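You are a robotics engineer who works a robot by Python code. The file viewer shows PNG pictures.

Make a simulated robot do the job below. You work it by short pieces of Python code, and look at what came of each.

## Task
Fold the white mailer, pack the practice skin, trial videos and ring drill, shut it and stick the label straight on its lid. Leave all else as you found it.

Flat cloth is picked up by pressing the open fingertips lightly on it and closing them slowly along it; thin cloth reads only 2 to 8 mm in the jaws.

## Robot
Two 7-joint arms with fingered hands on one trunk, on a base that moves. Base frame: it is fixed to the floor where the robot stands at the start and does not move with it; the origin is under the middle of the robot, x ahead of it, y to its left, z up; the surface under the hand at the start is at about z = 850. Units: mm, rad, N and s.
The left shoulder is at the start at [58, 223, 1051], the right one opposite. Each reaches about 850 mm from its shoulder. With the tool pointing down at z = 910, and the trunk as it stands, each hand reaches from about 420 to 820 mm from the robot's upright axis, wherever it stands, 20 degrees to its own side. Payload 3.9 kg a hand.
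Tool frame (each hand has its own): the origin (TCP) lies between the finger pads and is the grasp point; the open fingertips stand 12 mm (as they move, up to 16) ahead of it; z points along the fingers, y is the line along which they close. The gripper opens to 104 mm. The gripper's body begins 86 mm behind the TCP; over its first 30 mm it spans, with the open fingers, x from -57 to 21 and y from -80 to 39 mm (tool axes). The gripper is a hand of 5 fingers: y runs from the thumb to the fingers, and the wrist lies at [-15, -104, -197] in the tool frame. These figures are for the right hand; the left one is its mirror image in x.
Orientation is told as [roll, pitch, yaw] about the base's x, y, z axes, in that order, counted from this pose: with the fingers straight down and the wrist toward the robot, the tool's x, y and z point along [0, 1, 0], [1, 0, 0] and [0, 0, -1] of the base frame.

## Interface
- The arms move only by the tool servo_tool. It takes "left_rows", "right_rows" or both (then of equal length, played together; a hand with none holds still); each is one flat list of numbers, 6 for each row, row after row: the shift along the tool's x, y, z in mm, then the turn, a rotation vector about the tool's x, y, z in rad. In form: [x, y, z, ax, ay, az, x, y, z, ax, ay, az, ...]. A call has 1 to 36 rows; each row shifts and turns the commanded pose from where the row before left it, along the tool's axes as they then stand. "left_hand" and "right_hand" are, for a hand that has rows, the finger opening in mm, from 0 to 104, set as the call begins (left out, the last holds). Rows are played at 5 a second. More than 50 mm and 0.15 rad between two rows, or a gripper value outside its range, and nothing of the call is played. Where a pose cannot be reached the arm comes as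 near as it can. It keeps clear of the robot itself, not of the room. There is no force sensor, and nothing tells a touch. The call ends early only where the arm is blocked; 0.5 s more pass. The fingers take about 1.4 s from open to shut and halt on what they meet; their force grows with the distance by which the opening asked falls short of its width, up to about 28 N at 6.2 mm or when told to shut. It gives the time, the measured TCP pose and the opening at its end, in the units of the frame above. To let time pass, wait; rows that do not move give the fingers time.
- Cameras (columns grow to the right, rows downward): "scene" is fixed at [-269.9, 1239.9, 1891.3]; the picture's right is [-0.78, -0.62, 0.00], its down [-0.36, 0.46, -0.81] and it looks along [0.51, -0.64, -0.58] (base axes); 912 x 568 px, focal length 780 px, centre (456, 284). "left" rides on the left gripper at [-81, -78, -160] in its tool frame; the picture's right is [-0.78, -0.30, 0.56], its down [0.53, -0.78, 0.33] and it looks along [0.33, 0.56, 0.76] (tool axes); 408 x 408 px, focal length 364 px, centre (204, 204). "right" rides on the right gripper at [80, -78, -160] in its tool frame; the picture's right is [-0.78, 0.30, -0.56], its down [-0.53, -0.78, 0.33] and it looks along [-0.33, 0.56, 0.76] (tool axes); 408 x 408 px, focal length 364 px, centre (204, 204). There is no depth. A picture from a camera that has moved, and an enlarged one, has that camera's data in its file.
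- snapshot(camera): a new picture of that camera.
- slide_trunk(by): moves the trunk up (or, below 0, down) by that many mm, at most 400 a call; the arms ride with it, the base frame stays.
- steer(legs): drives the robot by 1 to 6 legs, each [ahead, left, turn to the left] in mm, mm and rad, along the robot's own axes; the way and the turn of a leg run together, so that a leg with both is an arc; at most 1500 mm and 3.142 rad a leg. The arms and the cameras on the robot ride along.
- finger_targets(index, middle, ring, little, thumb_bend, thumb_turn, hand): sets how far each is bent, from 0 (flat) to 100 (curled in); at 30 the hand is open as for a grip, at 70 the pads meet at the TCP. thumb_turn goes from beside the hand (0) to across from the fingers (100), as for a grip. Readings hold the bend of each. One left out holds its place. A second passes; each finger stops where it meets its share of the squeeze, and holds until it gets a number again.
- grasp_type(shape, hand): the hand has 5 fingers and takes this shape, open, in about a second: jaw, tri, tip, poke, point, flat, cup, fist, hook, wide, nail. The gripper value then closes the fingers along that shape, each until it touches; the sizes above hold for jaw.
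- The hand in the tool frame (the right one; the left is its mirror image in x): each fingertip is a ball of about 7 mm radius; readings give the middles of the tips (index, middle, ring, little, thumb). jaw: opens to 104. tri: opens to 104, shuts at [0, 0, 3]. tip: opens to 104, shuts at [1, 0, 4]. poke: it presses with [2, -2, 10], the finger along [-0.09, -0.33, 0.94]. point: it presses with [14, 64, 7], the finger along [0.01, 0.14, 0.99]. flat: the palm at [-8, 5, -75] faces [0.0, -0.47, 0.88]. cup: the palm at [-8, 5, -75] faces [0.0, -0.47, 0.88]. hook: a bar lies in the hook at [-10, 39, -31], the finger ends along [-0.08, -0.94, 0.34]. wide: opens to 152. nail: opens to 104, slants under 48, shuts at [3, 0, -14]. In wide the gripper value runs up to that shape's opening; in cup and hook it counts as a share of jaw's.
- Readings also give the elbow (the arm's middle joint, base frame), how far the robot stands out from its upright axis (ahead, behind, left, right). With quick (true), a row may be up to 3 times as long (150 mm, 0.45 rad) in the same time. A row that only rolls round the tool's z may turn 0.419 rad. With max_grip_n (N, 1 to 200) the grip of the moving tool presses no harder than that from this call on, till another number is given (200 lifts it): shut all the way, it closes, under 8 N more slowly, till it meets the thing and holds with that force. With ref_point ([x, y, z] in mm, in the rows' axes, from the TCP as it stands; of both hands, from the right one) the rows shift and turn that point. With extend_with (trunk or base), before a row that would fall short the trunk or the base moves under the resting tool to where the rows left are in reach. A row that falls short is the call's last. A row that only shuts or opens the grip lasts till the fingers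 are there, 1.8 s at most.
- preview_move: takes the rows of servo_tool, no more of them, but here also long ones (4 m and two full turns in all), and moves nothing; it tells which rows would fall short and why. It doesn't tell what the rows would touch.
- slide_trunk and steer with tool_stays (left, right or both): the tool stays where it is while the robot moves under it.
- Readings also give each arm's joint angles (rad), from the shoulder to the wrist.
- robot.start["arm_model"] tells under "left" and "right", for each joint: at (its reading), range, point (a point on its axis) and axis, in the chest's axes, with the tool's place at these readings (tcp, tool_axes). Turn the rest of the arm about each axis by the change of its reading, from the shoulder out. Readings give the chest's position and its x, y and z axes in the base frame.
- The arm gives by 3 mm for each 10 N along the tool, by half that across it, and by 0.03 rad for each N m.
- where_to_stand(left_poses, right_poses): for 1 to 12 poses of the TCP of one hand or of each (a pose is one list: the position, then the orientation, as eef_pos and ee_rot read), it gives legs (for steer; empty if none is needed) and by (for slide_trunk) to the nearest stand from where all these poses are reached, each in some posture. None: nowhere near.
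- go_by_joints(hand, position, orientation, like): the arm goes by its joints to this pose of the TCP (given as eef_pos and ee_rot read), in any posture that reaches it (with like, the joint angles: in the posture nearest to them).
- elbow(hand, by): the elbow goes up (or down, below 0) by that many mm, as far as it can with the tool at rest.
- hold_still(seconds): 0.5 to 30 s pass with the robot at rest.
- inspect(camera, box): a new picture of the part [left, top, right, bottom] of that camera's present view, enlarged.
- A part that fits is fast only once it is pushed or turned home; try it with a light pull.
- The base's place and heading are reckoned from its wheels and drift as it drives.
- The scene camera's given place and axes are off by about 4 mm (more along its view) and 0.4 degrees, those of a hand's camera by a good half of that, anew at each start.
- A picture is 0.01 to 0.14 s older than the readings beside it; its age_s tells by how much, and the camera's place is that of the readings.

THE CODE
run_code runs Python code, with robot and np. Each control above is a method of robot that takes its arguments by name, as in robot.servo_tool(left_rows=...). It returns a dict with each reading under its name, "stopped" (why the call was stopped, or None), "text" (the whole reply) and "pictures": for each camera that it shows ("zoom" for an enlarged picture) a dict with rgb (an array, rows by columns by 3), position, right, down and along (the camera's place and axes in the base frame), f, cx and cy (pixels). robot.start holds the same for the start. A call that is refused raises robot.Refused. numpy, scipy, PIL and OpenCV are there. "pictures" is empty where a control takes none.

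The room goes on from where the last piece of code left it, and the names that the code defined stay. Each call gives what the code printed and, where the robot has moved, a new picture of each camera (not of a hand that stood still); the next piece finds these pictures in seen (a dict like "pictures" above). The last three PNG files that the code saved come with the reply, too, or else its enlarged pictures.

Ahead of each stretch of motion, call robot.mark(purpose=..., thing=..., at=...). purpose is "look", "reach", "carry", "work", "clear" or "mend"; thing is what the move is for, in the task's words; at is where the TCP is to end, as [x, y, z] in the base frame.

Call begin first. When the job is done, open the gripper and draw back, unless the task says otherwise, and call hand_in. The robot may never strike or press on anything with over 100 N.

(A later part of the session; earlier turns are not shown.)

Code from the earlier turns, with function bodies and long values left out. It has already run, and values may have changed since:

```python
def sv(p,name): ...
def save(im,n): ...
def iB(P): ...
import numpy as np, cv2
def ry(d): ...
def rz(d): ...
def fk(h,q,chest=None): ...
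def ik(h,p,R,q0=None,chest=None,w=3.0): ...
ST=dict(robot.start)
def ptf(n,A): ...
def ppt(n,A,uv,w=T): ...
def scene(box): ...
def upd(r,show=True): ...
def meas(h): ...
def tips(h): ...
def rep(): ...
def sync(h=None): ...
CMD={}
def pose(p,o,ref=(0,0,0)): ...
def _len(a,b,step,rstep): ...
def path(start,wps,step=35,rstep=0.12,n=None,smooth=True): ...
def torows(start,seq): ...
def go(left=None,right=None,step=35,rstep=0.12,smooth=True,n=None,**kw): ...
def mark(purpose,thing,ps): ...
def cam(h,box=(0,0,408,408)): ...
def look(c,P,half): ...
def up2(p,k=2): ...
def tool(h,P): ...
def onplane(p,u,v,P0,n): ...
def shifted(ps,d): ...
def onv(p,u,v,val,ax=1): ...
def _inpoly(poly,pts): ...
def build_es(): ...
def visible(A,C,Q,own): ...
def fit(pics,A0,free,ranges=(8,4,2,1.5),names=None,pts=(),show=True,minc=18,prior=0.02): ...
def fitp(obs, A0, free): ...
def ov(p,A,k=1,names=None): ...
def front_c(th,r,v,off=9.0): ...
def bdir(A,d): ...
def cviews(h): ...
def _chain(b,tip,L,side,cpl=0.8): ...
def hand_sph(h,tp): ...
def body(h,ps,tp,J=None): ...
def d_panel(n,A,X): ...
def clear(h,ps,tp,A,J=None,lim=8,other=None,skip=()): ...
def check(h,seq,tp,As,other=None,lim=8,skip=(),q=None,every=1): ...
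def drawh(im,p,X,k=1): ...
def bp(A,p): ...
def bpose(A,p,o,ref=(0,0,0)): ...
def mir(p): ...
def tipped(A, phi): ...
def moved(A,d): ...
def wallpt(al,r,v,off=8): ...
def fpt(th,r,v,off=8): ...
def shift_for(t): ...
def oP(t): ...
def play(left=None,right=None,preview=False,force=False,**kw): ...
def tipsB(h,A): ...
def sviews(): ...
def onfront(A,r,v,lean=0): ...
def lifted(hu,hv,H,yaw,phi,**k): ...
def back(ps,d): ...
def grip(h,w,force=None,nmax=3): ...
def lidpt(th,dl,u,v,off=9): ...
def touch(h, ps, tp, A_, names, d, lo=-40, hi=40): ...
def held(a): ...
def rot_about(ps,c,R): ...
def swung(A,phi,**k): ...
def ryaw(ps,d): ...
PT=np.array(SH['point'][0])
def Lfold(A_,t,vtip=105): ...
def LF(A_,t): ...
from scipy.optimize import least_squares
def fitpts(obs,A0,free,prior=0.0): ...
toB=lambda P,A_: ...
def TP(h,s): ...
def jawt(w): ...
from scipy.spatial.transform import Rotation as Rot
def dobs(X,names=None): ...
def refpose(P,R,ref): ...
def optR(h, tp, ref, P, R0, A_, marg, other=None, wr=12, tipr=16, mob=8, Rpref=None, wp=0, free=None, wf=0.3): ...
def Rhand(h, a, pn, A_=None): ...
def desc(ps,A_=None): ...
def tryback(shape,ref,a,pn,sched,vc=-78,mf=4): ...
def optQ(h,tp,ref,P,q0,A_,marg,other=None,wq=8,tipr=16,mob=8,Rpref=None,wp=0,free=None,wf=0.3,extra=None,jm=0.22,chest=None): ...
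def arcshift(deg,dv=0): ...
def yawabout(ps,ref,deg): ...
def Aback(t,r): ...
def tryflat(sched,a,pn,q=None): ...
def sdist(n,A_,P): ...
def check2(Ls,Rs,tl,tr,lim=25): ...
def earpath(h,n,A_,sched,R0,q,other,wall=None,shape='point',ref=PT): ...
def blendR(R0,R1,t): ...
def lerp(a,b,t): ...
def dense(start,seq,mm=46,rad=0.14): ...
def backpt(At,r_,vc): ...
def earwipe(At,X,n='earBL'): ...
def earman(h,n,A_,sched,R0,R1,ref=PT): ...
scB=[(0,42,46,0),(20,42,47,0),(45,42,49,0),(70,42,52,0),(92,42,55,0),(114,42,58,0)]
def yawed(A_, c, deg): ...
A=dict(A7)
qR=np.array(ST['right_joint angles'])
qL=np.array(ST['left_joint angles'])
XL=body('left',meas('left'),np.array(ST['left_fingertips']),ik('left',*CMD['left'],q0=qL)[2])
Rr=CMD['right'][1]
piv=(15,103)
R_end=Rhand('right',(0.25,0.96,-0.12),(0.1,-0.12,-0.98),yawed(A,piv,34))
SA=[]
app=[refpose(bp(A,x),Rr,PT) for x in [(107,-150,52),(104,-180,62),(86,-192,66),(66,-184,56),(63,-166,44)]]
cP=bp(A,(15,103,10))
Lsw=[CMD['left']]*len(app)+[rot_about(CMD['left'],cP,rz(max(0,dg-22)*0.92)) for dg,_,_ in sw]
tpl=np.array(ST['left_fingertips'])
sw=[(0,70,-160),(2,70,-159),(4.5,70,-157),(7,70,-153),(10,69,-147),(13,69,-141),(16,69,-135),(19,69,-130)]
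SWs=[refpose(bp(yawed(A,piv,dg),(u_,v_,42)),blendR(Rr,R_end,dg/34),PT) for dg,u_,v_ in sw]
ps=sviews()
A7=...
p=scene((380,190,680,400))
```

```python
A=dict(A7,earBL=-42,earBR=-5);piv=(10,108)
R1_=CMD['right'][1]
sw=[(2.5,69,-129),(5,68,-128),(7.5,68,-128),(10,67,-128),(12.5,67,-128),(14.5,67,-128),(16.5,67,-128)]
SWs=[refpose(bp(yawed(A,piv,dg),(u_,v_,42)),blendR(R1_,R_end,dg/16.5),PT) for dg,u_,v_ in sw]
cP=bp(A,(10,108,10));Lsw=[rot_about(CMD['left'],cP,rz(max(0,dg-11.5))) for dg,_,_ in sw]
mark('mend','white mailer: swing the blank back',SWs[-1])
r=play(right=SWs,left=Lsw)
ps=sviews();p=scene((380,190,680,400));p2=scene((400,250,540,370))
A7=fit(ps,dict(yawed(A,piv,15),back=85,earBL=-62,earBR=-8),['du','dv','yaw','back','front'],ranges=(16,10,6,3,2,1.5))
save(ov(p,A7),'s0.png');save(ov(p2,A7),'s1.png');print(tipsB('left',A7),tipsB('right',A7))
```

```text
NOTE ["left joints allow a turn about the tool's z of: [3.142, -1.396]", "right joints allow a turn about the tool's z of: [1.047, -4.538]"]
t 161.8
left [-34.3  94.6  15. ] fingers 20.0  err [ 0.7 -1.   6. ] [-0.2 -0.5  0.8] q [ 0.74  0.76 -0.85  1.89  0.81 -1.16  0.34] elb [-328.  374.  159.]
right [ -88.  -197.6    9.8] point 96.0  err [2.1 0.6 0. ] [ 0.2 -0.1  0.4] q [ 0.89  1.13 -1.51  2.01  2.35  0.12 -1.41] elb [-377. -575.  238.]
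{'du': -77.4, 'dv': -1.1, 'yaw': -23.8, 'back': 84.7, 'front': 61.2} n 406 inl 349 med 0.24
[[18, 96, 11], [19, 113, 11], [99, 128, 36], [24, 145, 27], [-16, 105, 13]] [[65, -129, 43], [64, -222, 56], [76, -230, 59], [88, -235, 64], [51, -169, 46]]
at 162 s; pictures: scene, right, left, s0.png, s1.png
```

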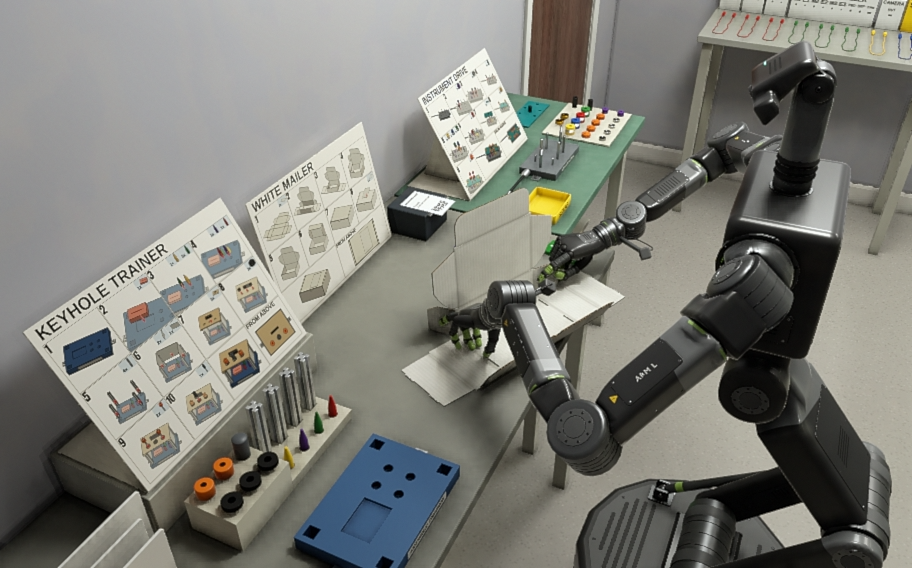

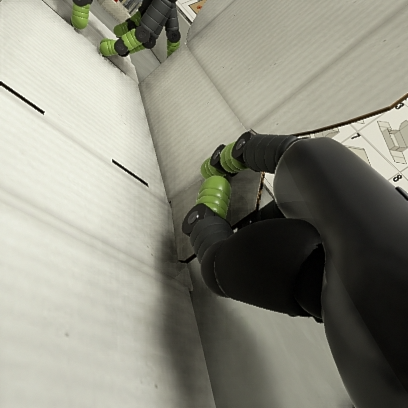

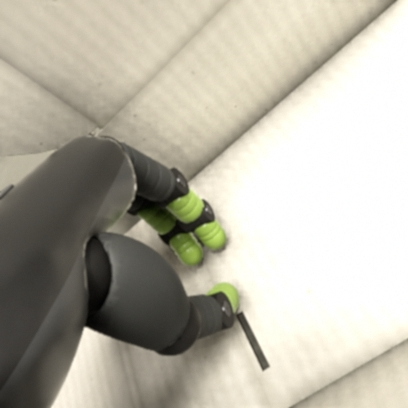

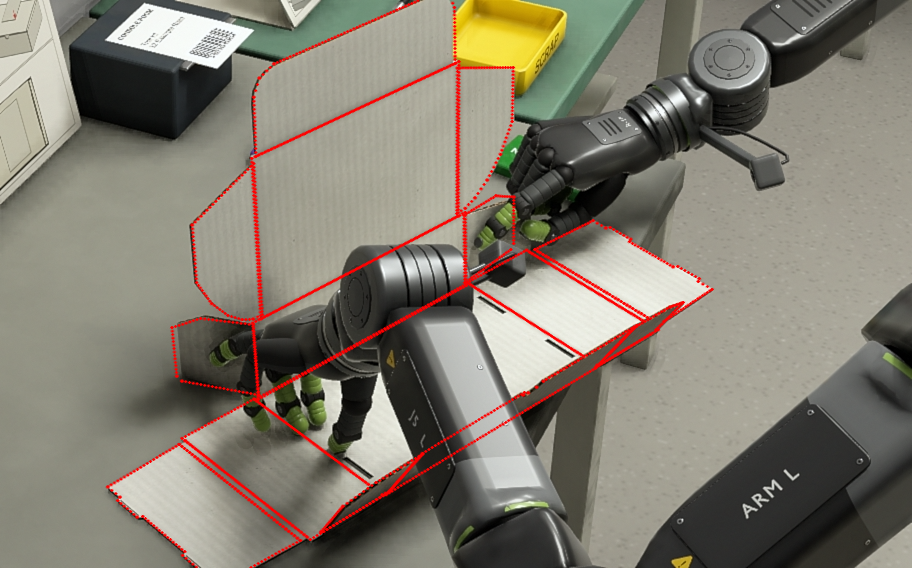

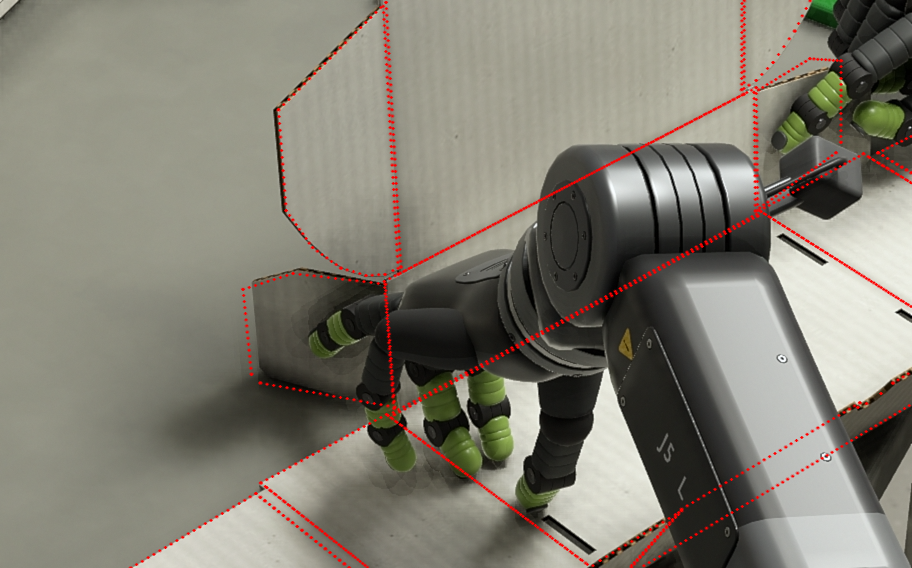

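```python
A=fit(ps+[p2],dict(A7,earBL=-68,earBR=-3),['du','dv','yaw','back','lid','earBL','flapL'],ranges=(4,2,1.5))
qR=np.array(ST['right_joint angles']);qL=np.array(ST['left_joint angles'])
HF=bpose(A,(-5,14,4.5),(0,-18,0),mir([-2,59,3.5]))
print(np.round(toB(iB(HF[0]),A)),[np.round(toB(iB(HF[0]+HF[1]@t),A)).tolist() for t in TP('left','jaw')])
XF=body('left',HF,TP('left','jaw'),ik('left',*HF,q0=qL)[2])
check('left',[HF],TP('left','jaw'),[A],lim=12,q=qL)
PI=refpose(bp(A,(50,-38,6.5)),Rhand('right',(0.4,0.8,-0.45),(-0.1,-0.45,-0.88),A),PT)
check('right',[PI],TP('right','point'),[A],lim=12,q=qR,other=XF)
Rs=path(CMD['right'],[shifted(CMD['right'],bdir(A,(-14,6,0))),shifted(PI,bdir(A,(0,-8,18)))],n=5)+[shifted(PI,(0,0,6)),PI]
check('right',Rs[:5],TP('right','point'),[A]*5,lim=8,q=qR,other=XF)
l1=bpose(A,(-30,98,36),(-6,-5,0));l2=bpose(A,(-58,60,72),(-2,-15,0));l3=shifted(HF,bdir(A,(-3,0,28)))
Ls=[shifted(CMD['left'],bdir(A,(-3,0,12)))];Ls+=path(Ls[0],[l1,l2,l3],n=7)+[shifted(HF,(0,0,10)),HF,HF]
check('left',Ls,TP('left','jaw'),[A]*len(Ls),lim=6,q=qL)
check2(Ls,[PI],TP('left','jaw'),TP('right','point'))
```

```text
{'du': -77.4, 'dv': -1.2, 'yaw': -23.8, 'back': 85.9, 'lid': -0.5, 'earBL': -64.6, 'flapL': 3.0} n 537 inl 498 med 0.22
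[-60.  12.  26.] [[-6.0, 6.0, 5.0], [-6.0, 23.0, 4.0], [-3.0, 40.0, 8.0], [0.0, 55.0, 27.0], [-118.0, 12.0, 43.0]]
0  [ 1.2  0.7 -1.4  2.   1.  -1.4  0.9] elb [-257.  349.  232.] idx-bottom:-4 mid-bottom:-5 ring-bottom:-2 thumb-front:-0 idx-table:-3 mid-table:-4 ring-table:-0
0 IKERR 26 [ 1.8  0.4 -2.5  2.   2.8  0.7 -1. ] elb [-203. -418.  380.] idx-bottom:-3 mid-bottom:9 thumb-bottom:8 ring-back:7 lit-back:-0 palm-back:4 ring-lid:8 lit-lid:7 palm-lid:7 ring-earBR:7 lit-earBR:-2 palm-earBR:1 ring-flapR:8 lit-flapR:-2 palm-flapR:-4 idx-table:-2 mid-table:11 thumb-table:9
0  [ 1.2  1.1 -1.9  2.1  2.4  0.3 -1.3] elb [-340. -565.  272.] ring-earBR:5
1  [ 1.5  0.9 -2.2  2.1  2.6  0.5 -1.4] elb [-297. -542.  305.] ring-earBR:2 lit-earBR:-5
2  [ 1.7  0.8 -2.3  2.1  2.8  0.6 -1.3] elb [-259. -509.  338.] ring-earBR:4 lit-earBR:-4
3 IKERR 3 [ 1.8  0.5 -2.5  2.1  2.8  0.7 -1.1] elb [-219. -447.  392.] ring-earBR:6 lit-earBR:-2 lit-flapR:1 palm-flapR:-0
4 IKERR 30 [ 1.8  0.5 -2.5  2.1  2.8  0.7 -1. ] elb [-211. -432.  391.] lit-back:6 lit-earBR:0 lit-flapR:-1 palm-flapR:-3
0  [ 0.8  0.8 -0.9  1.9  0.9 -1.1  0.4] elb [-325.  382.  178.] mid-back:3 mid-earBL:3
1  [ 0.9  0.8 -1.   1.9  0.9 -1.2  0.5] elb [-320.  393.  201.] thumb-front:-3 thumb-earFL:-2
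2  [ 1.   0.9 -1.2  2.   1.  -1.2  0.5] elb [-310.  399.  225.] thumb-front:-8 thumb-earFL:2
3  [ 1.2  0.9 -1.3  2.   1.  -1.3  0.6] elb [-296.  399.  253.] thumb-front:-7
4  [ 1.3  0.9 -1.4  2.   1.1 -1.3  0.7] elb [-279.  392.  280.] 
5  [ 1.4  0.8 -1.5  2.1  1.1 -1.3  0.8] elb [-267.  383.  295.] 
6  [ 1.4  0.8 -1.6  2.1  1.1 -1.3  0.9] elb [-255.  371.  300.] 
7  [ 1.4  0.7 -1.6  2.1  1.1 -1.3  1. ] elb [-242.  355.  298.] 
8  [ 1.4  0.7 -1.6  2.   1.1 -1.3  1. ] elb [-243.  352.  286.] idx-bottom:6 mid-bottom:5 thumb-front:2
9  [ 1.4  0.7 -1.6  2.   1.1 -1.3  1. ] elb [-244.  352.  277.] idx-bottom:-4 mid-bottom:-5 ring-bottom:-2 thumb-front:-0 idx-table:-3 mid-table:-4 ring-table:-0
10  [ 1.4  0.7 -1.6  2.   1.  -1.3  1. ] elb [-244.  352.  276.] idx-bottom:-4 mid-bottom:-5 ring-bottom:-2 thumb-front:-0 idx-table:-3 mid-table:-4 ring-table:-0
hands apart [116, 114, 112, 106, 99, 89, 75, 56, 51, 50, 50]
at 162 s; pictures: none, as the robot has not moved
```

```python
mgi={k:7 for k in ['back','front','lid','flapR','earBR','earFR','sideR']};mgi['bottom']=7
cands=[]
for P_,a,pn in [((20,-35,9.5),(0.1,0.8,-0.6),(-0.2,-0.55,-0.8)),((25,-35,9.5),(0.2,0.7,-0.68),(-0.6,-0.45,-0.65)),((15,-30,9.5),(-0.05,0.8,-0.6),(0,-0.6,-0.8))]:
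    Rp=Rhand('right',a,pn,A);P=bp(A,P_)
    for q0 in (qR,np.array([0.6,0.7,-0.8,1.9,1.2,-0.9,0.2])):
        q=ik('right',*refpose(P,Rp,PT),q0=q0)[0]
        ps_,q,x=optQ('right',TP('right','point'),PT,P,q,A,mgi,XF,Rpref=Rp,wp=15,wq=2,free=[bdir(A,(1,0,0))],wf=0.25,tipr=30)
        cands.append((ps_,q));print(np.round(toB(iB(ps_[0]+ps_[1]@PT),A)),desc(ps_,A),q.round(2));check('right',[ps_],TP('right','point'),[A],lim=7,q=q,other=XF)
```

```text
[  5. -35.   9.] ('a', [0.07, 0.92, -0.38], 'pn', [-0.01, -0.38, -0.93]) [ 1.68  0.6  -2.36  1.94  2.65  0.28 -1.14]
0  [ 1.7  0.6 -2.4  1.9  2.5  0.3 -1. ] elb [-218. -452.  357.] idx-bottom:0 mid-bottom:6 thumb-bottom:6 palm-back:7 palm-earBR:6 palm-flapR:6 idx-table:1 mid-table:7
[ 16. -35.   9.] ('a', [0.21, 0.78, -0.59], 'pn', [-0.18, -0.56, -0.81]) [ 0.74  0.6  -1.03  2.    0.76 -1.11  0.28]
0  [ 0.8  0.6 -1.1  2.   0.8 -1.1  0.3] elb [-305. -463.  144.] idx-bottom:0 palm-flapR:7 idx-table:1
[  6. -35.   9.] ('a', [0.1, 0.64, -0.76], 'pn', [-0.75, -0.45, -0.48]) [ 1.86  0.44 -2.35  1.87  1.57 -0.32  1.05]
0  [ 1.4  0.6 -1.8  1.9  1.4 -0.8  1. ] elb [-231. -467.  289.] idx-bottom:0 palm-back:7 palm-earBR:6 palm-flapR:7 idx-table:1
[ 22. -35.   9.] ('a', [0.28, 0.7, -0.66], 'pn', [-0.61, -0.4, -0.69]) [ 0.75  0.59 -1.03  1.99  0.81 -1.17  0.75]
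0  [ 0.8  0.6 -1.1  2.   0.8 -1.1  0.8] elb [-298. -462.  150.] idx-bottom:0 palm-flapR:7 idx-table:1 HANDS cam/cam:21
[  9. -30.   9.] ('a', [0.09, 0.79, -0.6], 'pn', [0.06, -0.61, -0.79]) [ 1.13  0.67 -1.45  1.94  0.94 -0.87  0.19]
0  [ 1.1  0.7 -1.4  1.9  0.9 -0.9  0.1] elb [-266. -473.  205.] idx-bottom:0 palm-lid:7 idx-table:1 HANDS idx/idx:21
[ 10. -30.   9.] ('a', [0.09, 0.79, -0.6], 'pn', [0.05, -0.61, -0.79]) [ 0.81  0.59 -1.06  1.94  0.88 -1.09 -0.02]
0  [ 0.8  0.6 -1.1  1.9  0.9 -1.1  0. ] elb [-291. -458.  154.] idx-bottom:0 palm-lid:7 idx-table:1 HANDS idx/idx:21
at 162 s; pictures: none, as the robot has not moved
```

```python
PI=shifted(cands[1][0],(0,0,-3))
Rs=path(CMD['right'],[shifted(CMD['right'],bdir(A,(-22,0,2))),shifted(PI,bdir(A,(-4,-12,22)))],n=6)+[shifted(PI,(0,0,7)),PI]
check('right',Rs,TP('right','point'),[A]*8,lim=6,q=qR,other=XF)
play(right=Rs,preview=True)
L0=CMD['left']
lw=[bpose(A,(-8,101,26),(-6,0,0)),bpose(A,(-24,100,48),(-5,-3,0)),bpose(A,(-40,88,72),(-3,-9,0)),bpose(A,(-54,60,80),(-1,-15,0)),bpose(A,(-64,28,74),(0,-18,0)),shifted(HF,bdir(A,(-6,0,28))),shifted(HF,bdir(A,(-3,0,10))),shifted(HF,bdir(A,(-3,0,0)))]
Ls=[shifted(L0,bdir(A,(-2,0,8)))]+lw
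for i,l in enumerate(Ls):
    tp=TP('left',jawt(min(104,20+15*(i+1))));f=min(1,(i+1)/5);tp[2]=np.array([33,95,-23])*(1-f)+np.array([28,60,0])*f
    print(i,end=':');check('left',[l],tp,[A],lim=6,q=qL)
```

```text
0  [ 1.2  1.1 -1.9  2.1  2.3  0.3 -1.3] elb [-356. -574.  270.] 
1  [ 1.5  1.  -2.2  2.1  2.6  0.4 -1.4] elb [-316. -557.  311.] 
2  [ 1.7  0.9 -2.4  2.2  2.7  0.5 -1.3] elb [-277. -526.  355.] 
3  [ 1.9  0.7 -2.5  2.2  2.8  0.5 -1.2] elb [-242. -481.  398.] 
4 IKERR 24 [ 1.9  0.6 -2.5  2.1  2.8  0.4 -1.1] elb [-228. -457.  405.] 
5 IKERR 43 [ 1.9  0.5 -2.5  2.   2.8  0.3 -0.9] elb [-213. -424.  418.] 
6 IKERR 38 [ 1.9  0.4 -2.5  1.9  2.8  0.3 -0.9] elb [-205. -409.  411.] idx-bottom:4 idx-table:5
7 IKERR 37 [ 1.9  0.4 -2.5  1.9  2.8  0.3 -0.9] elb [-203. -408.  405.] idx-bottom:-3 idx-table:-2
PREVIEW: right hand would fall short: row 5, 6 (row 5: joint 3, 5 at its end (1 is at the shoulder); short by 9.0 mm and 0.07 rad; another posture of the arm reaches the last pose; with extend_with the robot looks for a place from which the rows are in reach)

0:0  [ 0.8  0.8 -0.9  1.9  0.9 -1.1  0.4] elb [-325.  381.  176.] idx-bottom:3 mid-bottom:3 thumb-bottom:3 ring-back:5 ring-earBL:-1 mid-sideL:3 thumb-sideL:5 idx-table:4 mid-table:4 thumb-table:4
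1:0  [ 0.8  0.8 -0.9  1.9  0.8 -1.1  0.4] elb [-326.  384.  180.] ring-back:2 ring-earBL:2
2:0  [ 0.9  0.8 -1.   2.   0.9 -1.2  0.5] elb [-319.  393.  202.] 
3:0  [ 1.1  0.9 -1.1  2.   1.  -1.3  0.6] elb [-298.  394.  236.] 
4:0  [ 1.3  0.8 -1.3  2.   1.1 -1.4  0.8] elb [-273.  381.  264.] 
5:0  [ 1.3  0.7 -1.4  2.1  1.1 -1.4  0.9] elb [-255.  364.  272.] 
6:0  [ 1.3  0.7 -1.4  2.1  1.1 -1.4  0.9] elb [-252.  354.  257.] 
7:0  [ 1.2  0.7 -1.4  2.   1.  -1.4  0.9] elb [-256.  351.  241.] idx-bottom:6 mid-bottom:5 thumb-front:5
8:0  [ 1.2  0.7 -1.4  2.   1.  -1.4  0.9] elb [-258.  350.  232.] idx-bottom:-4 mid-bottom:-5 ring-bottom:-2 thumb-front:2 idx-table:-3 mid-table:-4 ring-table:-0
at 162 s; pictures: scene
```

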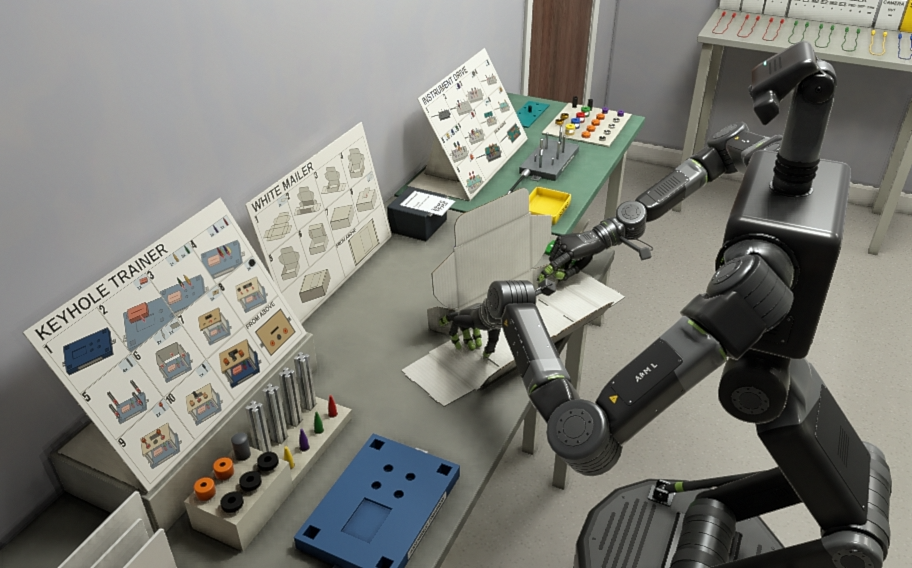

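```python
def ikel(h,ps_,q0,wz):
    def f(q):
        p_,R,J,_=fk(h,q);return np.r_[p_-ps_[0],200*Rot.from_matrix(R@ps_[1].T).as_rotvec(),iB(J[3])[2]-wz,0.5*(q-q0)]
    s=least_squares(f,q0);return s.x
q=qR.copy()
for wz in (238,210,180,150,120,90):
    q=ikel('right',CMD['right'],q,wz);print(wz,q.round(2),np.round(iB(fk('right',q)[2][3])))
    if wz in(150,120):
        print('   path:',[ik('right',*x,q0=q)[0].round(1).tolist() for x in Rs[1:4:2]])
```

```text
238 [ 0.9   1.13 -1.51  2.02  2.42  0.13 -1.48] [-378. -574.  238.]
210 [ 0.65  1.1  -1.21  2.02  3.4   0.1  -2.53] [-399. -571.  210.]
180 [ 0.43  1.05 -0.93  2.02  4.1   0.18 -3.31] [-420. -563.  180.]
150 [ 0.26  0.96 -0.7   2.02  4.3   0.3  -3.59] [-439. -548.  150.]
   path: [[1.4, 1.1, -2.1, 2.1, 2.7, 0.3, -1.5], [1.9, 0.7, -2.5, 2.2, 2.8, 0.5, -1.2]]
120 [ 0.14  0.85 -0.51  2.02  4.36  0.43 -3.73] [-458. -528.  120.]
   path: [[1.4, 1.1, -2.1, 2.1, 2.7, 0.3, -1.6], [1.9, 0.7, -2.5, 2.2, 2.8, 0.5, -1.2]]
90 [ 0.06  0.72 -0.35  2.02  4.37  0.57 -3.84] [-474. -499.   90.]
at 162 s; pictures: none, as the robot has not moved
```

```python
def mkR(au,u1):
    w0=shifted(CMD['right'],bdir(A,(-16,0,1)))
    w1=refpose(bp(A,(u1,-125,50)),Rhand('right',(au,0.98,-0.15),(0,-0.15,-1),A),PT)
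    w2=refpose(bp(A,(u1-8,-80,40)),Rhand('right',(au+0.05,0.87,-0.48),(-0.1,-0.48,-0.87),A),PT)
    return dense(CMD['right'],path(CMD['right'],[w0,w1,w2,shifted(PI,bdir(A,(-2,-6,16)))],n=9)+[shifted(PI,(0,0,6)),PI])
for au,u1 in [(-0.05,15),(-0.2,5)]:
    Rs=mkR(au,u1);check('right',Rs,TP('right','point'),[A]*len(Rs),lim=6,q=qR,other=XF);play(right=Rs,preview=True)
```

```text
0  [ 1.1  1.1 -1.7  2.1  2.1  0.2 -1.1] elb [-367. -576.  258.] 
1  [ 1.3  1.1 -1.9  2.   1.2  0.1 -0.1] elb [-351. -573.  278.] 
2  [ 1.4  1.1 -2.   2.   0.4  0.2  0.7] elb [-336. -567.  290.] 
3  [ 1.4  1.  -2.   2.  -0.   0.2  1.2] elb [-327. -562.  295.] lit-earBR:6
4  [ 1.6  1.  -2.2  2.  -0.2  0.1  1.6] elb [-297. -545.  330.] 
5  [ 1.8  0.8 -2.4  2.   0.1 -0.   1.5] elb [-264. -512.  373.] palm-flapR:4
6  [ 1.4  0.9 -1.9  2.   1.2 -0.4  0.2] elb [-280. -526.  299.] lit-flapR:4 palm-flapR:-2
7  [ 1.2  0.8 -1.6  2.   1.  -0.7  0.4] elb [-281. -513.  249.] palm-flapR:4
8  [ 1.1  0.7 -1.4  2.   0.8 -0.9  0.5] elb [-272. -488.  217.] 
9  [ 1.   0.7 -1.4  2.   0.8 -0.9  0.5] elb [-276. -481.  199.] idx-bottom:3 idx-table:4
10  [ 1.   0.7 -1.3  2.   0.8 -0.9  0.5] elb [-282. -479.  188.] idx-bottom:-3 idx-table:-2
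PREVIEW: every row is in reach

0  [ 1.   1.1 -1.6  2.   2.   0.1 -1.1] elb [-371. -576.  252.] 
1  [ 0.7  1.1 -1.2  2.   1.9 -0.1 -1. ] elb [-394. -573.  217.] 
2  [ 0.5  1.  -0.9  2.   1.9 -0.4 -1. ] elb [-410. -562.  185.] 
3  [ 0.4  1.  -0.7  1.9  1.8 -0.6 -1.1] elb [-418. -546.  155.] 
4  [ 0.3  0.8 -0.6  1.9  1.8 -0.8 -1.1] elb [-421. -525.  128.] 
5  [ 0.4  0.8 -0.5  1.8  1.8 -0.9 -1. ] elb [-406. -508.  116.] lit-earBR:3
6  [ 0.4  0.8 -0.6  1.9  1.6 -1.  -0.9] elb [-396. -503.  115.] lit-earBR:4
7  [ 0.5  0.7 -0.6  1.9  1.6 -1.  -0.7] elb [-382. -500.  120.] lit-earBR:6
8  [ 0.5  0.7 -0.7  1.9  1.5 -1.  -0.6] elb [-366. -498.  127.] lit-flapR:4 palm-flapR:-0
9  [ 0.6  0.7 -0.8  1.9  1.4 -1.  -0.5] elb [-348. -495.  136.] lit-flapR:-1 palm-flapR:-7
10  [ 0.7  0.7 -0.9  2.   1.2 -1.  -0.2] elb [-333. -489.  142.] lit-flapR:3 palm-flapR:-3
11  [ 0.7  0.7 -0.9  2.   1.1 -1.  -0.1] elb [-327. -488.  146.] palm-flapR:1
12  [ 0.7  0.7 -1.   2.   1.  -1.   0.1] elb [-319. -484.  150.] palm-flapR:4
13  [ 0.8  0.7 -1.   2.   0.9 -1.1  0.2] elb [-311. -478.  152.] 
14  [ 0.8  0.7 -1.1  2.   0.8 -1.1  0.3] elb [-302. -472.  155.] 
15  [ 0.8  0.6 -1.1  2.   0.8 -1.1  0.3] elb [-298. -469.  156.] idx-bottom:3 idx-table:4
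16  [ 0.8  0.6 -1.2  2.   0.8 -1.   0.4] elb [-298. -470.  157.] idx-bottom:-3 idx-table:-2
PREVIEW: every row is in reach
at 162 s; pictures: scene
```

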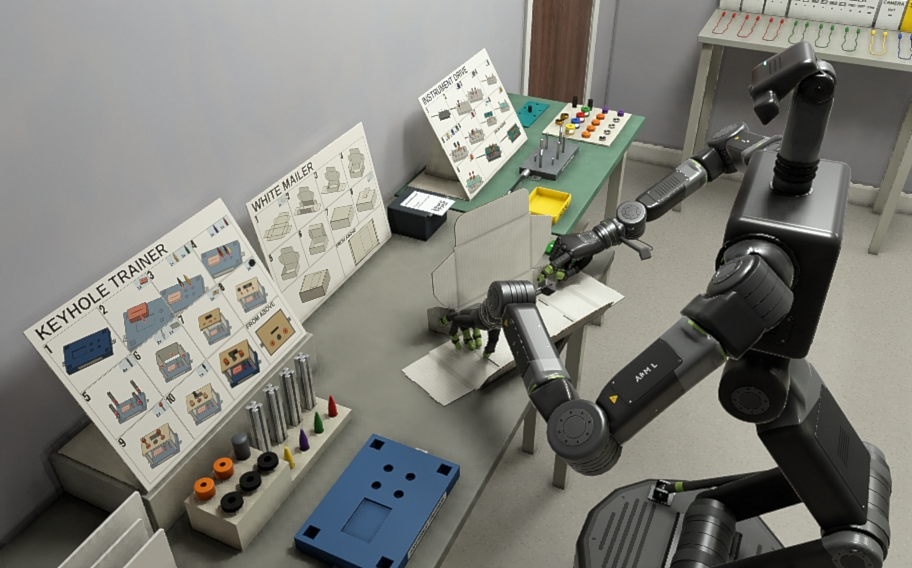

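```python
w0=shifted(CMD['right'],bdir(A,(-16,0,1)))
w1=refpose(bp(A,(0,-128,48)),Rhand('right',(-0.14,0.98,-0.15),(0,-0.15,-1),A),PT)
w2=refpose(bp(A,(-14,-80,38)),Rhand('right',(0.0,0.87,-0.48),(-0.1,-0.48,-0.87),A),PT)
Rs=dense(CMD['right'],path(CMD['right'],[w0,w1,w2,shifted(PI,bdir(A,(-5,-6,15)))],n=11)+[shifted(PI,(0,0,6)),PI])
check('right',Rs,TP('right','point'),[A]*len(Rs),lim=5,q=qR,other=XF)
mark('reach','white mailer: pin the bottom while the left hand moves',PI)
r=play(right=Rs)
ps=sviews();A7=fit(ps,A,['du','dv','yaw','back','front'],ranges=(6,3,2,1.5));print(tipsB('left',A7),tipsB('right',A7))
p=scene((400,230,620,390));sv(p,'s0.png')
```

```text
0  [ 1.1  1.1 -1.7  2.1  2.1  0.2 -1.2] elb [-368. -576.  258.] 
1  [ 1.1  1.1 -1.8  2.   1.3  0.1 -0.3] elb [-361. -575.  266.] 
2  [ 1.3  1.1 -2.   2.   0.6  0.2  0.4] elb [-343. -570.  286.] 
3  [ 1.3  1.1 -1.9  1.9  0.   0.3  1. ] elb [-340. -567.  280.] 
4  [ 1.2  1.1 -1.8  1.9 -0.4  0.3  1.4] elb [-340. -565.  271.] 
5  [ 1.4  1.  -1.9  2.  -0.7  0.2  1.9] elb [-322. -559.  292.] 
6  [ 1.7  0.9 -2.3  2.  -0.5  0.   1.8] elb [-282. -532.  347.] 
7  [ 1.8  0.8 -2.4  2.1  0.3 -0.1  1.2] elb [-258. -505.  375.] 
8  [ 1.4  0.9 -1.9  2.1  1.  -0.5  0.4] elb [-277. -523.  295.] 
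9  [ 1.2  0.8 -1.6  2.1  0.9 -0.7  0.5] elb [-279. -511.  247.] 
10  [ 1.1  0.7 -1.4  2.   0.8 -0.9  0.6] elb [-271. -488.  218.] 
11  [ 1.   0.7 -1.4  2.   0.8 -0.9  0.5] elb [-275. -481.  201.] idx-bottom:3 idx-table:4
12  [ 1.   0.7 -1.3  2.   0.8 -0.9  0.5] elb [-281. -479.  189.] idx-bottom:-3 idx-table:-2
NOTE ["right joints allow a turn about the tool's z of: [2.443, -0.349]"]
t 165.3
left [-35.7  97.   15.1] fingers 20.3  err [-0.7  1.5  6.1] [ 0.  -0.4  0.7] q [ 0.74  0.76 -0.86  1.89  0.81 -1.16  0.34] elb [-328.  376.  161.]
right [-105.2  -93.4    2.1] point 0.1  err [1.  2.1 0.7] [ 0.3 -0.2  0.1] q [ 1.29  0.7  -1.7   2.    0.77 -0.76  0.71] elb [-249. -483.  255.]
{'du': -75.2, 'dv': 2.5, 'yaw': -23.6, 'back': 86.0, 'front': 60.8} n 386 inl 368 med 0.25
[[14, 95, 10], [17, 111, 11], [96, 127, 37], [22, 143, 27], [-18, 105, 13]] [[15, -36, 8], [19, -114, 58], [33, -120, 64], [44, -124, 68], [2, -69, 31]]
at 165 s; pictures: scene, right, s0.png
```

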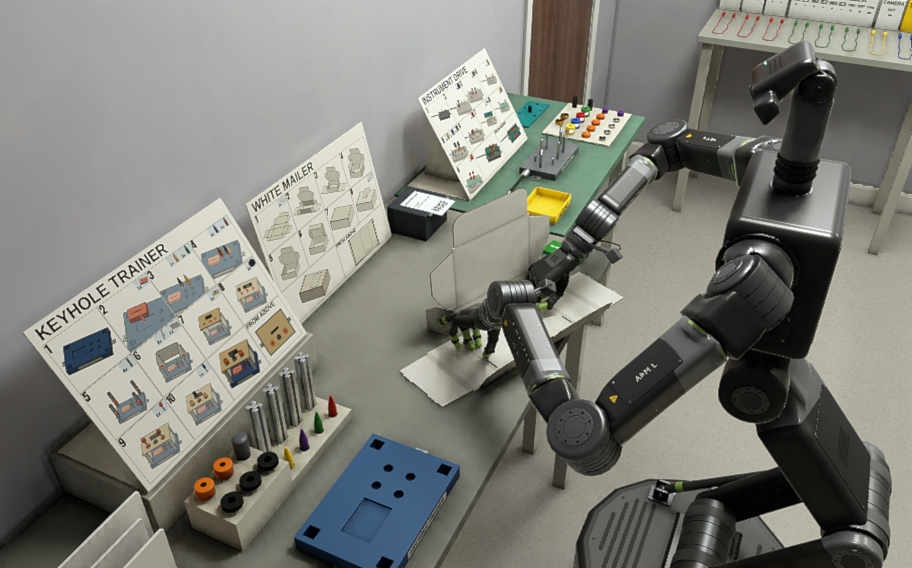

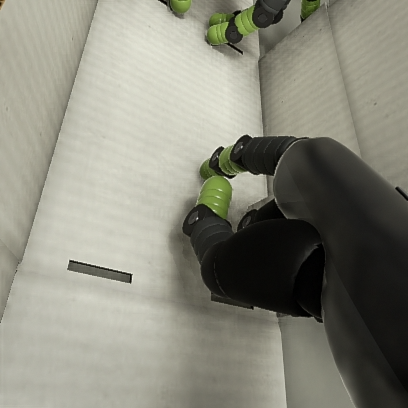

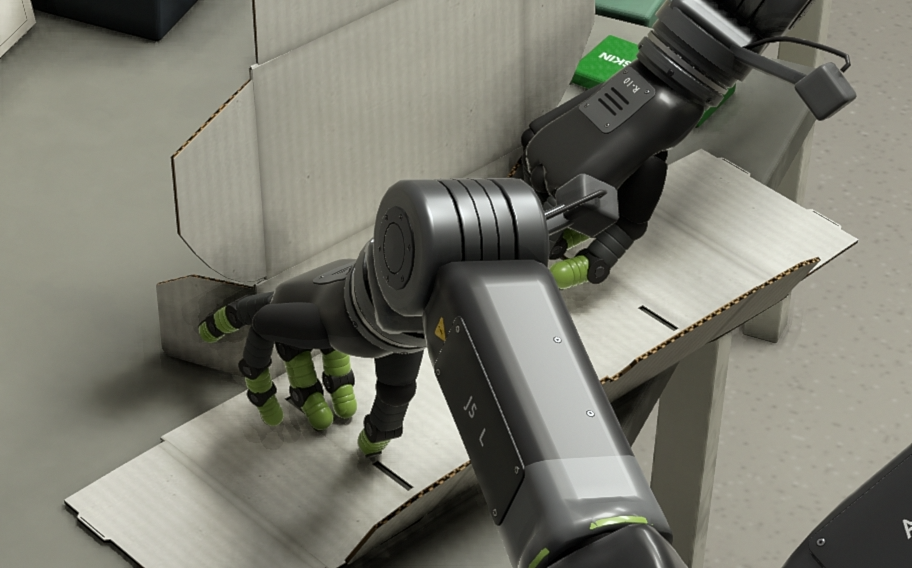

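```python
A=dict(A7)
HF=bpose(A,(-8,16,4.0),(0,-18,0),mir([-2,59,3.5]))
L0=CMD['left']
lw=[shifted(L0,bdir(A,(-14,3,15))),bpose(A,(-27,101,48),(-5,-3,0)),bpose(A,(-42,88,72),(-3,-9,0)),bpose(A,(-56,60,80),(-1,-15,0)),bpose(A,(-66,28,74),(0,-18,0)),shifted(HF,bdir(A,(-3,0,28))),shifted(HF,bdir(A,(0,0,10))),HF,HF]
Ls=dense(L0,[shifted(L0,bdir(A,(-2,0,6)))]+lw)
mark('reach','white mailer: hold the bottom and the front wall',HF)
r=play(left=Ls,right=[shifted(CMD['right'],(0,0,-3))],lh=104)
ps=sviews();A7=fit(ps,A,['du','dv','yaw','back','front','earBL','lid'],ranges=(10,6,3,2,1.5));print(tipsB('left',A7),tipsB('right',A7))
p=scene((400,230,620,390));save(ov(p,A7),'s0.png')
```

```text
NOTE ["left joints allow a turn about the tool's z of: [3.491, -2.269]", "right joints allow a turn about the tool's z of: [2.094, -0.349]"]
t 167.8
left [-128.1   38.9   33. ] jaw 102.0  err [-0.8 -1.7  7.4] [ 0.1 -0.3 -0.1] q [ 0.86  0.58 -0.98  2.04  0.83 -1.68  0.71] elb [-283.  326.  158.]
right [-106.   -92.7    2.2] point 0.1  err [0.1 2.8 3.8] [ 1.1 -0.5  0.1] q [ 1.28  0.7  -1.7   2.    0.76 -0.75  0.71] elb [-249. -480.  256.]
{'du': -73.1, 'dv': 3.5, 'yaw': -23.3, 'back': 85.5, 'front': 56.8, 'earBL': -66.5, 'lid': -0.0} n 402 inl 360 med 0.22
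[[-11, 4, 12], [-9, 21, 11], [-8, 37, 14], [-8, 52, 33], [-127, 11, 52]] [[14, -37, 9], [15, -116, 58], [29, -123, 63], [41, -128, 67], [-1, -70, 32]]
at 168 s; pictures: scene, left, s0.png
```

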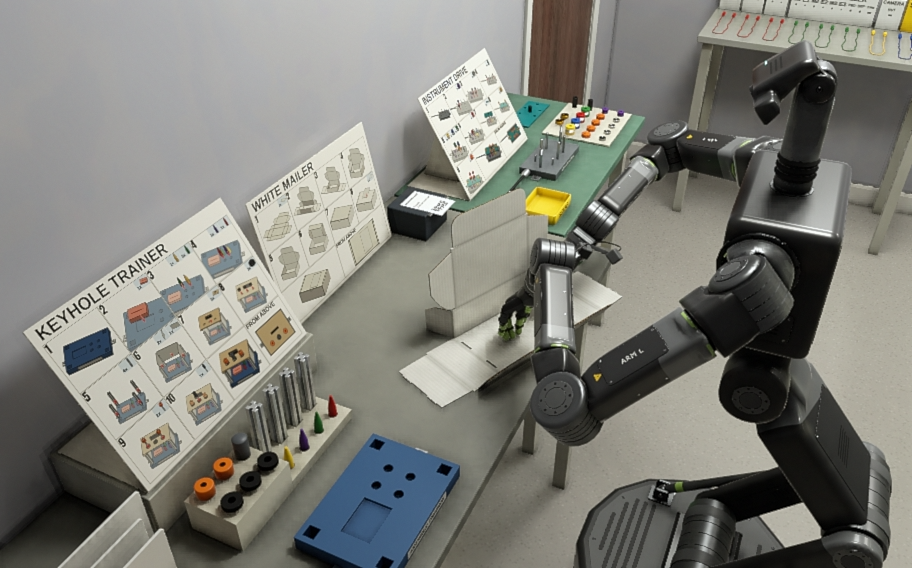

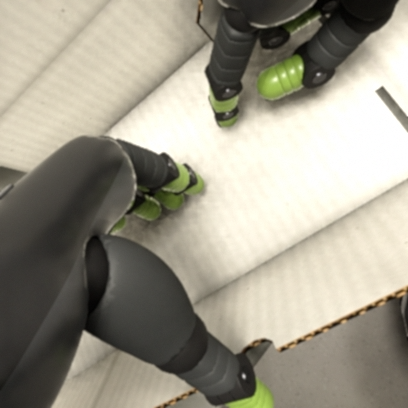

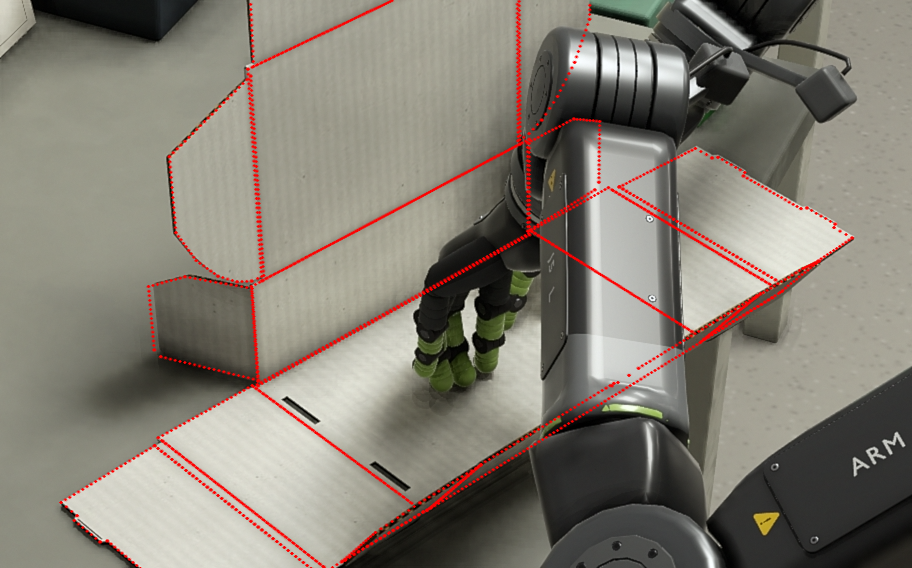

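```python
A=fit(ps+[cam('left'),cam('right')],A7,['front','earBR'],ranges=(6,3,2,1.5))
qR=np.array(ST['right_joint angles']);qL=np.array(ST['left_joint angles'])
XL=body('left',meas('left'),np.array(ST['left_fingertips']),ik('left',*CMD['left'],q0=qL)[2])
RB0=Rhand('right',(-0.3,0.94,-0.15),(-0.1,-0.18,-0.97),A);RB1=Rhand('right',(0.02,0.99,-0.1),(-0.1,-0.1,-1),A)
eB=earman('right','earBR',A,scB,RB0,RB1);PB=[e[0] for e in eB]
ww=[shifted(CMD['right'],bdir(A,(-2,-4,16))),refpose(bp(A,(-8,-100,45)),Rhand('right',(0.05,0.88,-0.45),(-0.1,-0.45,-0.88),A),PT),
    refpose(bp(A,(20,-180,58)),Rhand('right',(-0.15,0.95,-0.25),(-0.1,-0.25,-0.95),A),PT),refpose(bp(A,(76,-202,56)),RB0,PT),refpose(bp(A,(98,-182,50)),RB0,PT),refpose(bp(A,(95,-160,45)),RB0,PT)]
S0=path(CMD['right'],ww,n=12)
check('right',S0,TP('right','point'),[A]*12,lim=6,q=qR,other=XL)
check('right',PB,TP('right','point'),[e[1] for e in eB],lim=6,q=np.array([0.3,0.7,-0.4,1.7,1.8,-1,-1]),other=XL)
out1=refpose(bp(A,(14,-152,48)),PB[-1][1],PT)
Rs=dense(CMD['right'],S0+PB+[PB[-1]]+path(PB[-1],[out1],n=4));print(len(Rs));play(right=Rs,preview=True)
```

```text
{'front': 56.9, 'earBR': -3.3} n 458 inl 413 med 0.23
0  [ 1.2  0.7 -1.5  2.   0.8 -0.8  0.6] elb [-269. -494.  232.] 
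1  [ 1.1  0.8 -1.4  2.1  0.9 -0.8  0.4] elb [-294. -513.  222.] 
2  [ 1.   0.9 -1.3  2.1  1.  -0.7  0.2] elb [-320. -534.  220.] 
3  [ 0.9  1.  -1.3  2.1  1.2 -0.6 -0. ] elb [-344. -551.  222.] 
4  [ 0.8  1.1 -1.2  2.   1.5 -0.6 -0.4] elb [-369. -564.  220.] 
5  [ 0.6  1.1 -0.9  2.   1.8 -0.7 -0.7] elb [-396. -567.  203.] 
6  [ 0.4  1.  -0.6  1.9  1.9 -0.9 -0.9] elb [-416. -554.  167.] 
7  [ 0.3  0.9 -0.4  1.7  1.9 -1.1 -1. ] elb [-416. -531.  136.] 
8  [ 0.4  0.8 -0.4  1.6  1.9 -1.3 -1.2] elb [-396. -512.  123.] 
9  [ 0.5  0.7 -0.4  1.4  2.  -1.4 -1.3] elb [-369. -498.  125.] 
10  [ 0.6  0.7 -0.5  1.3  2.  -1.4 -1.3] elb [-346. -484.  126.] 
11  [ 0.6  0.6 -0.5  1.3  1.9 -1.4 -1.3] elb [-338. -472.  122.] 
0  [ 0.6  0.6 -0.5  1.3  1.9 -1.3 -1.2] elb [-347. -472.  115.] idx-earBR:0
1  [ 0.4  0.6 -0.4  1.5  1.9 -1.3 -1.2] elb [-377. -479.  103.] idx-earBR:0
2  [ 0.3  0.6 -0.3  1.6  1.8 -1.2 -1.1] elb [-406. -479.   90.] idx-earBR:0
3  [ 0.2  0.6 -0.3  1.8  1.7 -1.1 -1. ] elb [-427. -473.   79.] idx-earBR:0
4  [ 0.2  0.6 -0.3  1.8  1.6 -1.  -0.9] elb [-438. -463.   69.] idx-earBR:0
5  [ 0.2  0.5 -0.3  1.9  1.5 -0.9 -0.9] elb [-440. -451.   61.] idx-earBR:0
23
PREVIEW: every row is in reach
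at 168 s; pictures: scene, 545_zoom.png, 546_zoom.png
```

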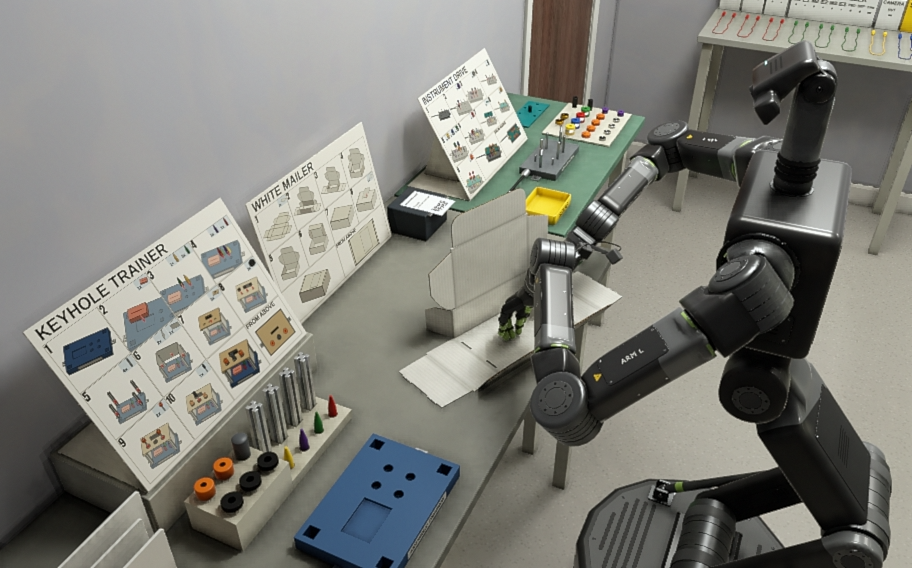

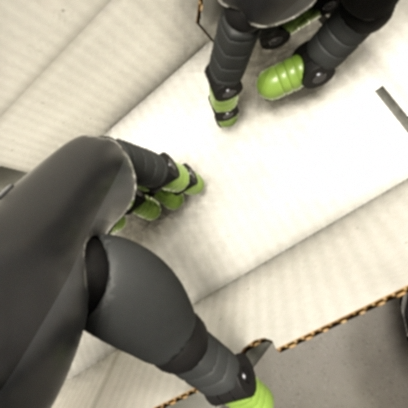

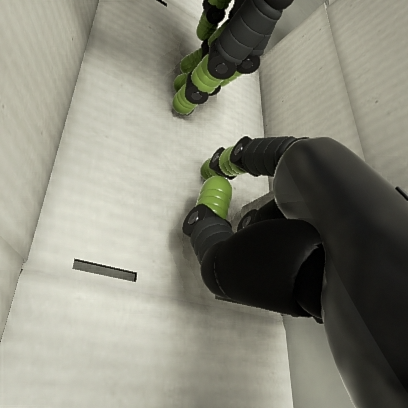

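```python
mark('work','white mailer: fold the back right ear in',PB[-1])
r=play(right=dense(CMD['right'],S0+PB[:3]))
ps=sviews();pr=cam('right');A7=fit(ps+[pr],dict(A,earBR=42),['du','dv','yaw','back','earBR','earBL'],ranges=(10,6,3,2,1.5));print(tipsB('left',A7),tipsB('right',A7))
save(ov(pr,A7),'s0.png')
```

```text
NOTE ["right joints allow a turn about the tool's z of: [0.698, -2.269]"]
t 171.5
left [-128.3   37.6   32.2] jaw 102.0  err [-1.  -3.   6.6] [-0.  -0.9 -0.1] q [ 0.87  0.59 -1.    2.05  0.83 -1.66  0.72] elb [-287.  329.  160.]
right [ -92.4 -206.5   10.9] point 0.1  err [2.3 0.5 0.3] [ 0.2 -0.3 -0. ] q [ 0.82  1.   -1.2   1.64  2.49 -0.72 -1.46] elb [-359. -550.  209.]
{'du': -71.5, 'dv': 0.2, 'yaw': -28.0, 'back': 84.2, 'earBR': 24.7, 'earBL': -42.3} n 649 inl 466 med 0.43
[[-13, 4, 12], [-13, 21, 11], [-13, 37, 14], [-13, 53, 34], [-126, 1, 49]] [[58, -143, 45], [102, -224, 53], [118, -225, 55], [131, -225, 56], [64, -185, 51]]
at 171 s; pictures: scene, right, s0.png
```

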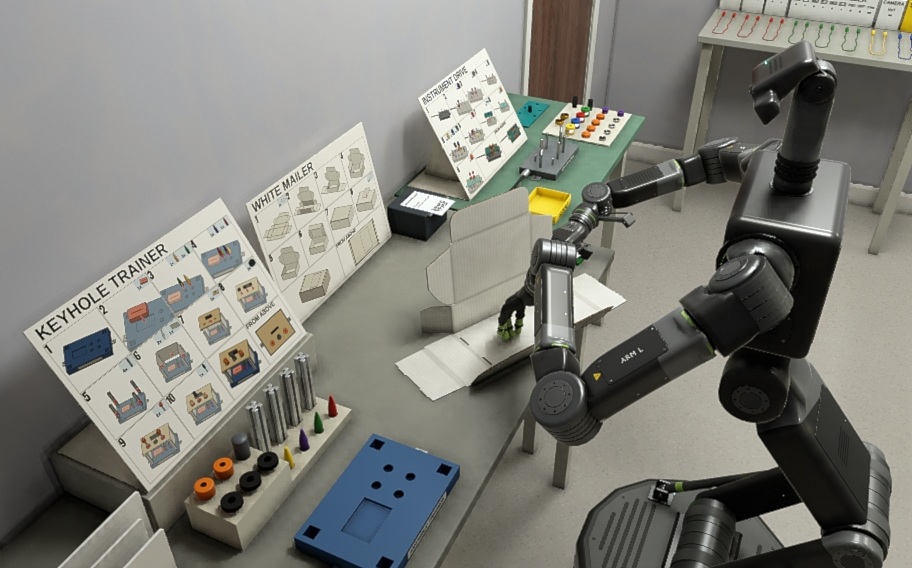

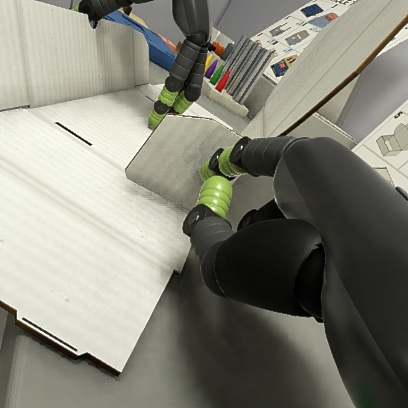

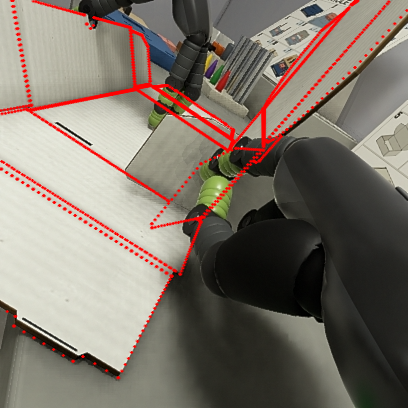

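```python
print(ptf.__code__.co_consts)
A8=fitpts([(pr,'earBR',(77,-178),(127,175))],A7,['earBR'])
p2=scene((400,250,540,370))
A8=fit(ps+[pr,p2],A8,['du','dv','yaw','back','lid','earBR','earBL','front','pitch','roll','dw'],ranges=(6,3,2,1.5))
save(ov(pr,A8),'s0.png');save(ov(p2,A8),'s1.png');print(tipsB('left',A8),tipsB('right',A8))
```

```text
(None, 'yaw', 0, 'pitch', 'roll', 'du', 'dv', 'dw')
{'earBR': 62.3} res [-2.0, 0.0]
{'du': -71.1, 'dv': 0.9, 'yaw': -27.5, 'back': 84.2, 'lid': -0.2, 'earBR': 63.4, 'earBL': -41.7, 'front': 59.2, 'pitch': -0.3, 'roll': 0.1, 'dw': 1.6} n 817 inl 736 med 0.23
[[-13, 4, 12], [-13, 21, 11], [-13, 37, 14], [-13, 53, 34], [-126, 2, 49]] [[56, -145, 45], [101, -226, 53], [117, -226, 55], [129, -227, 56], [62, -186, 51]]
at 171 s; pictures: s0.png, s1.png
```

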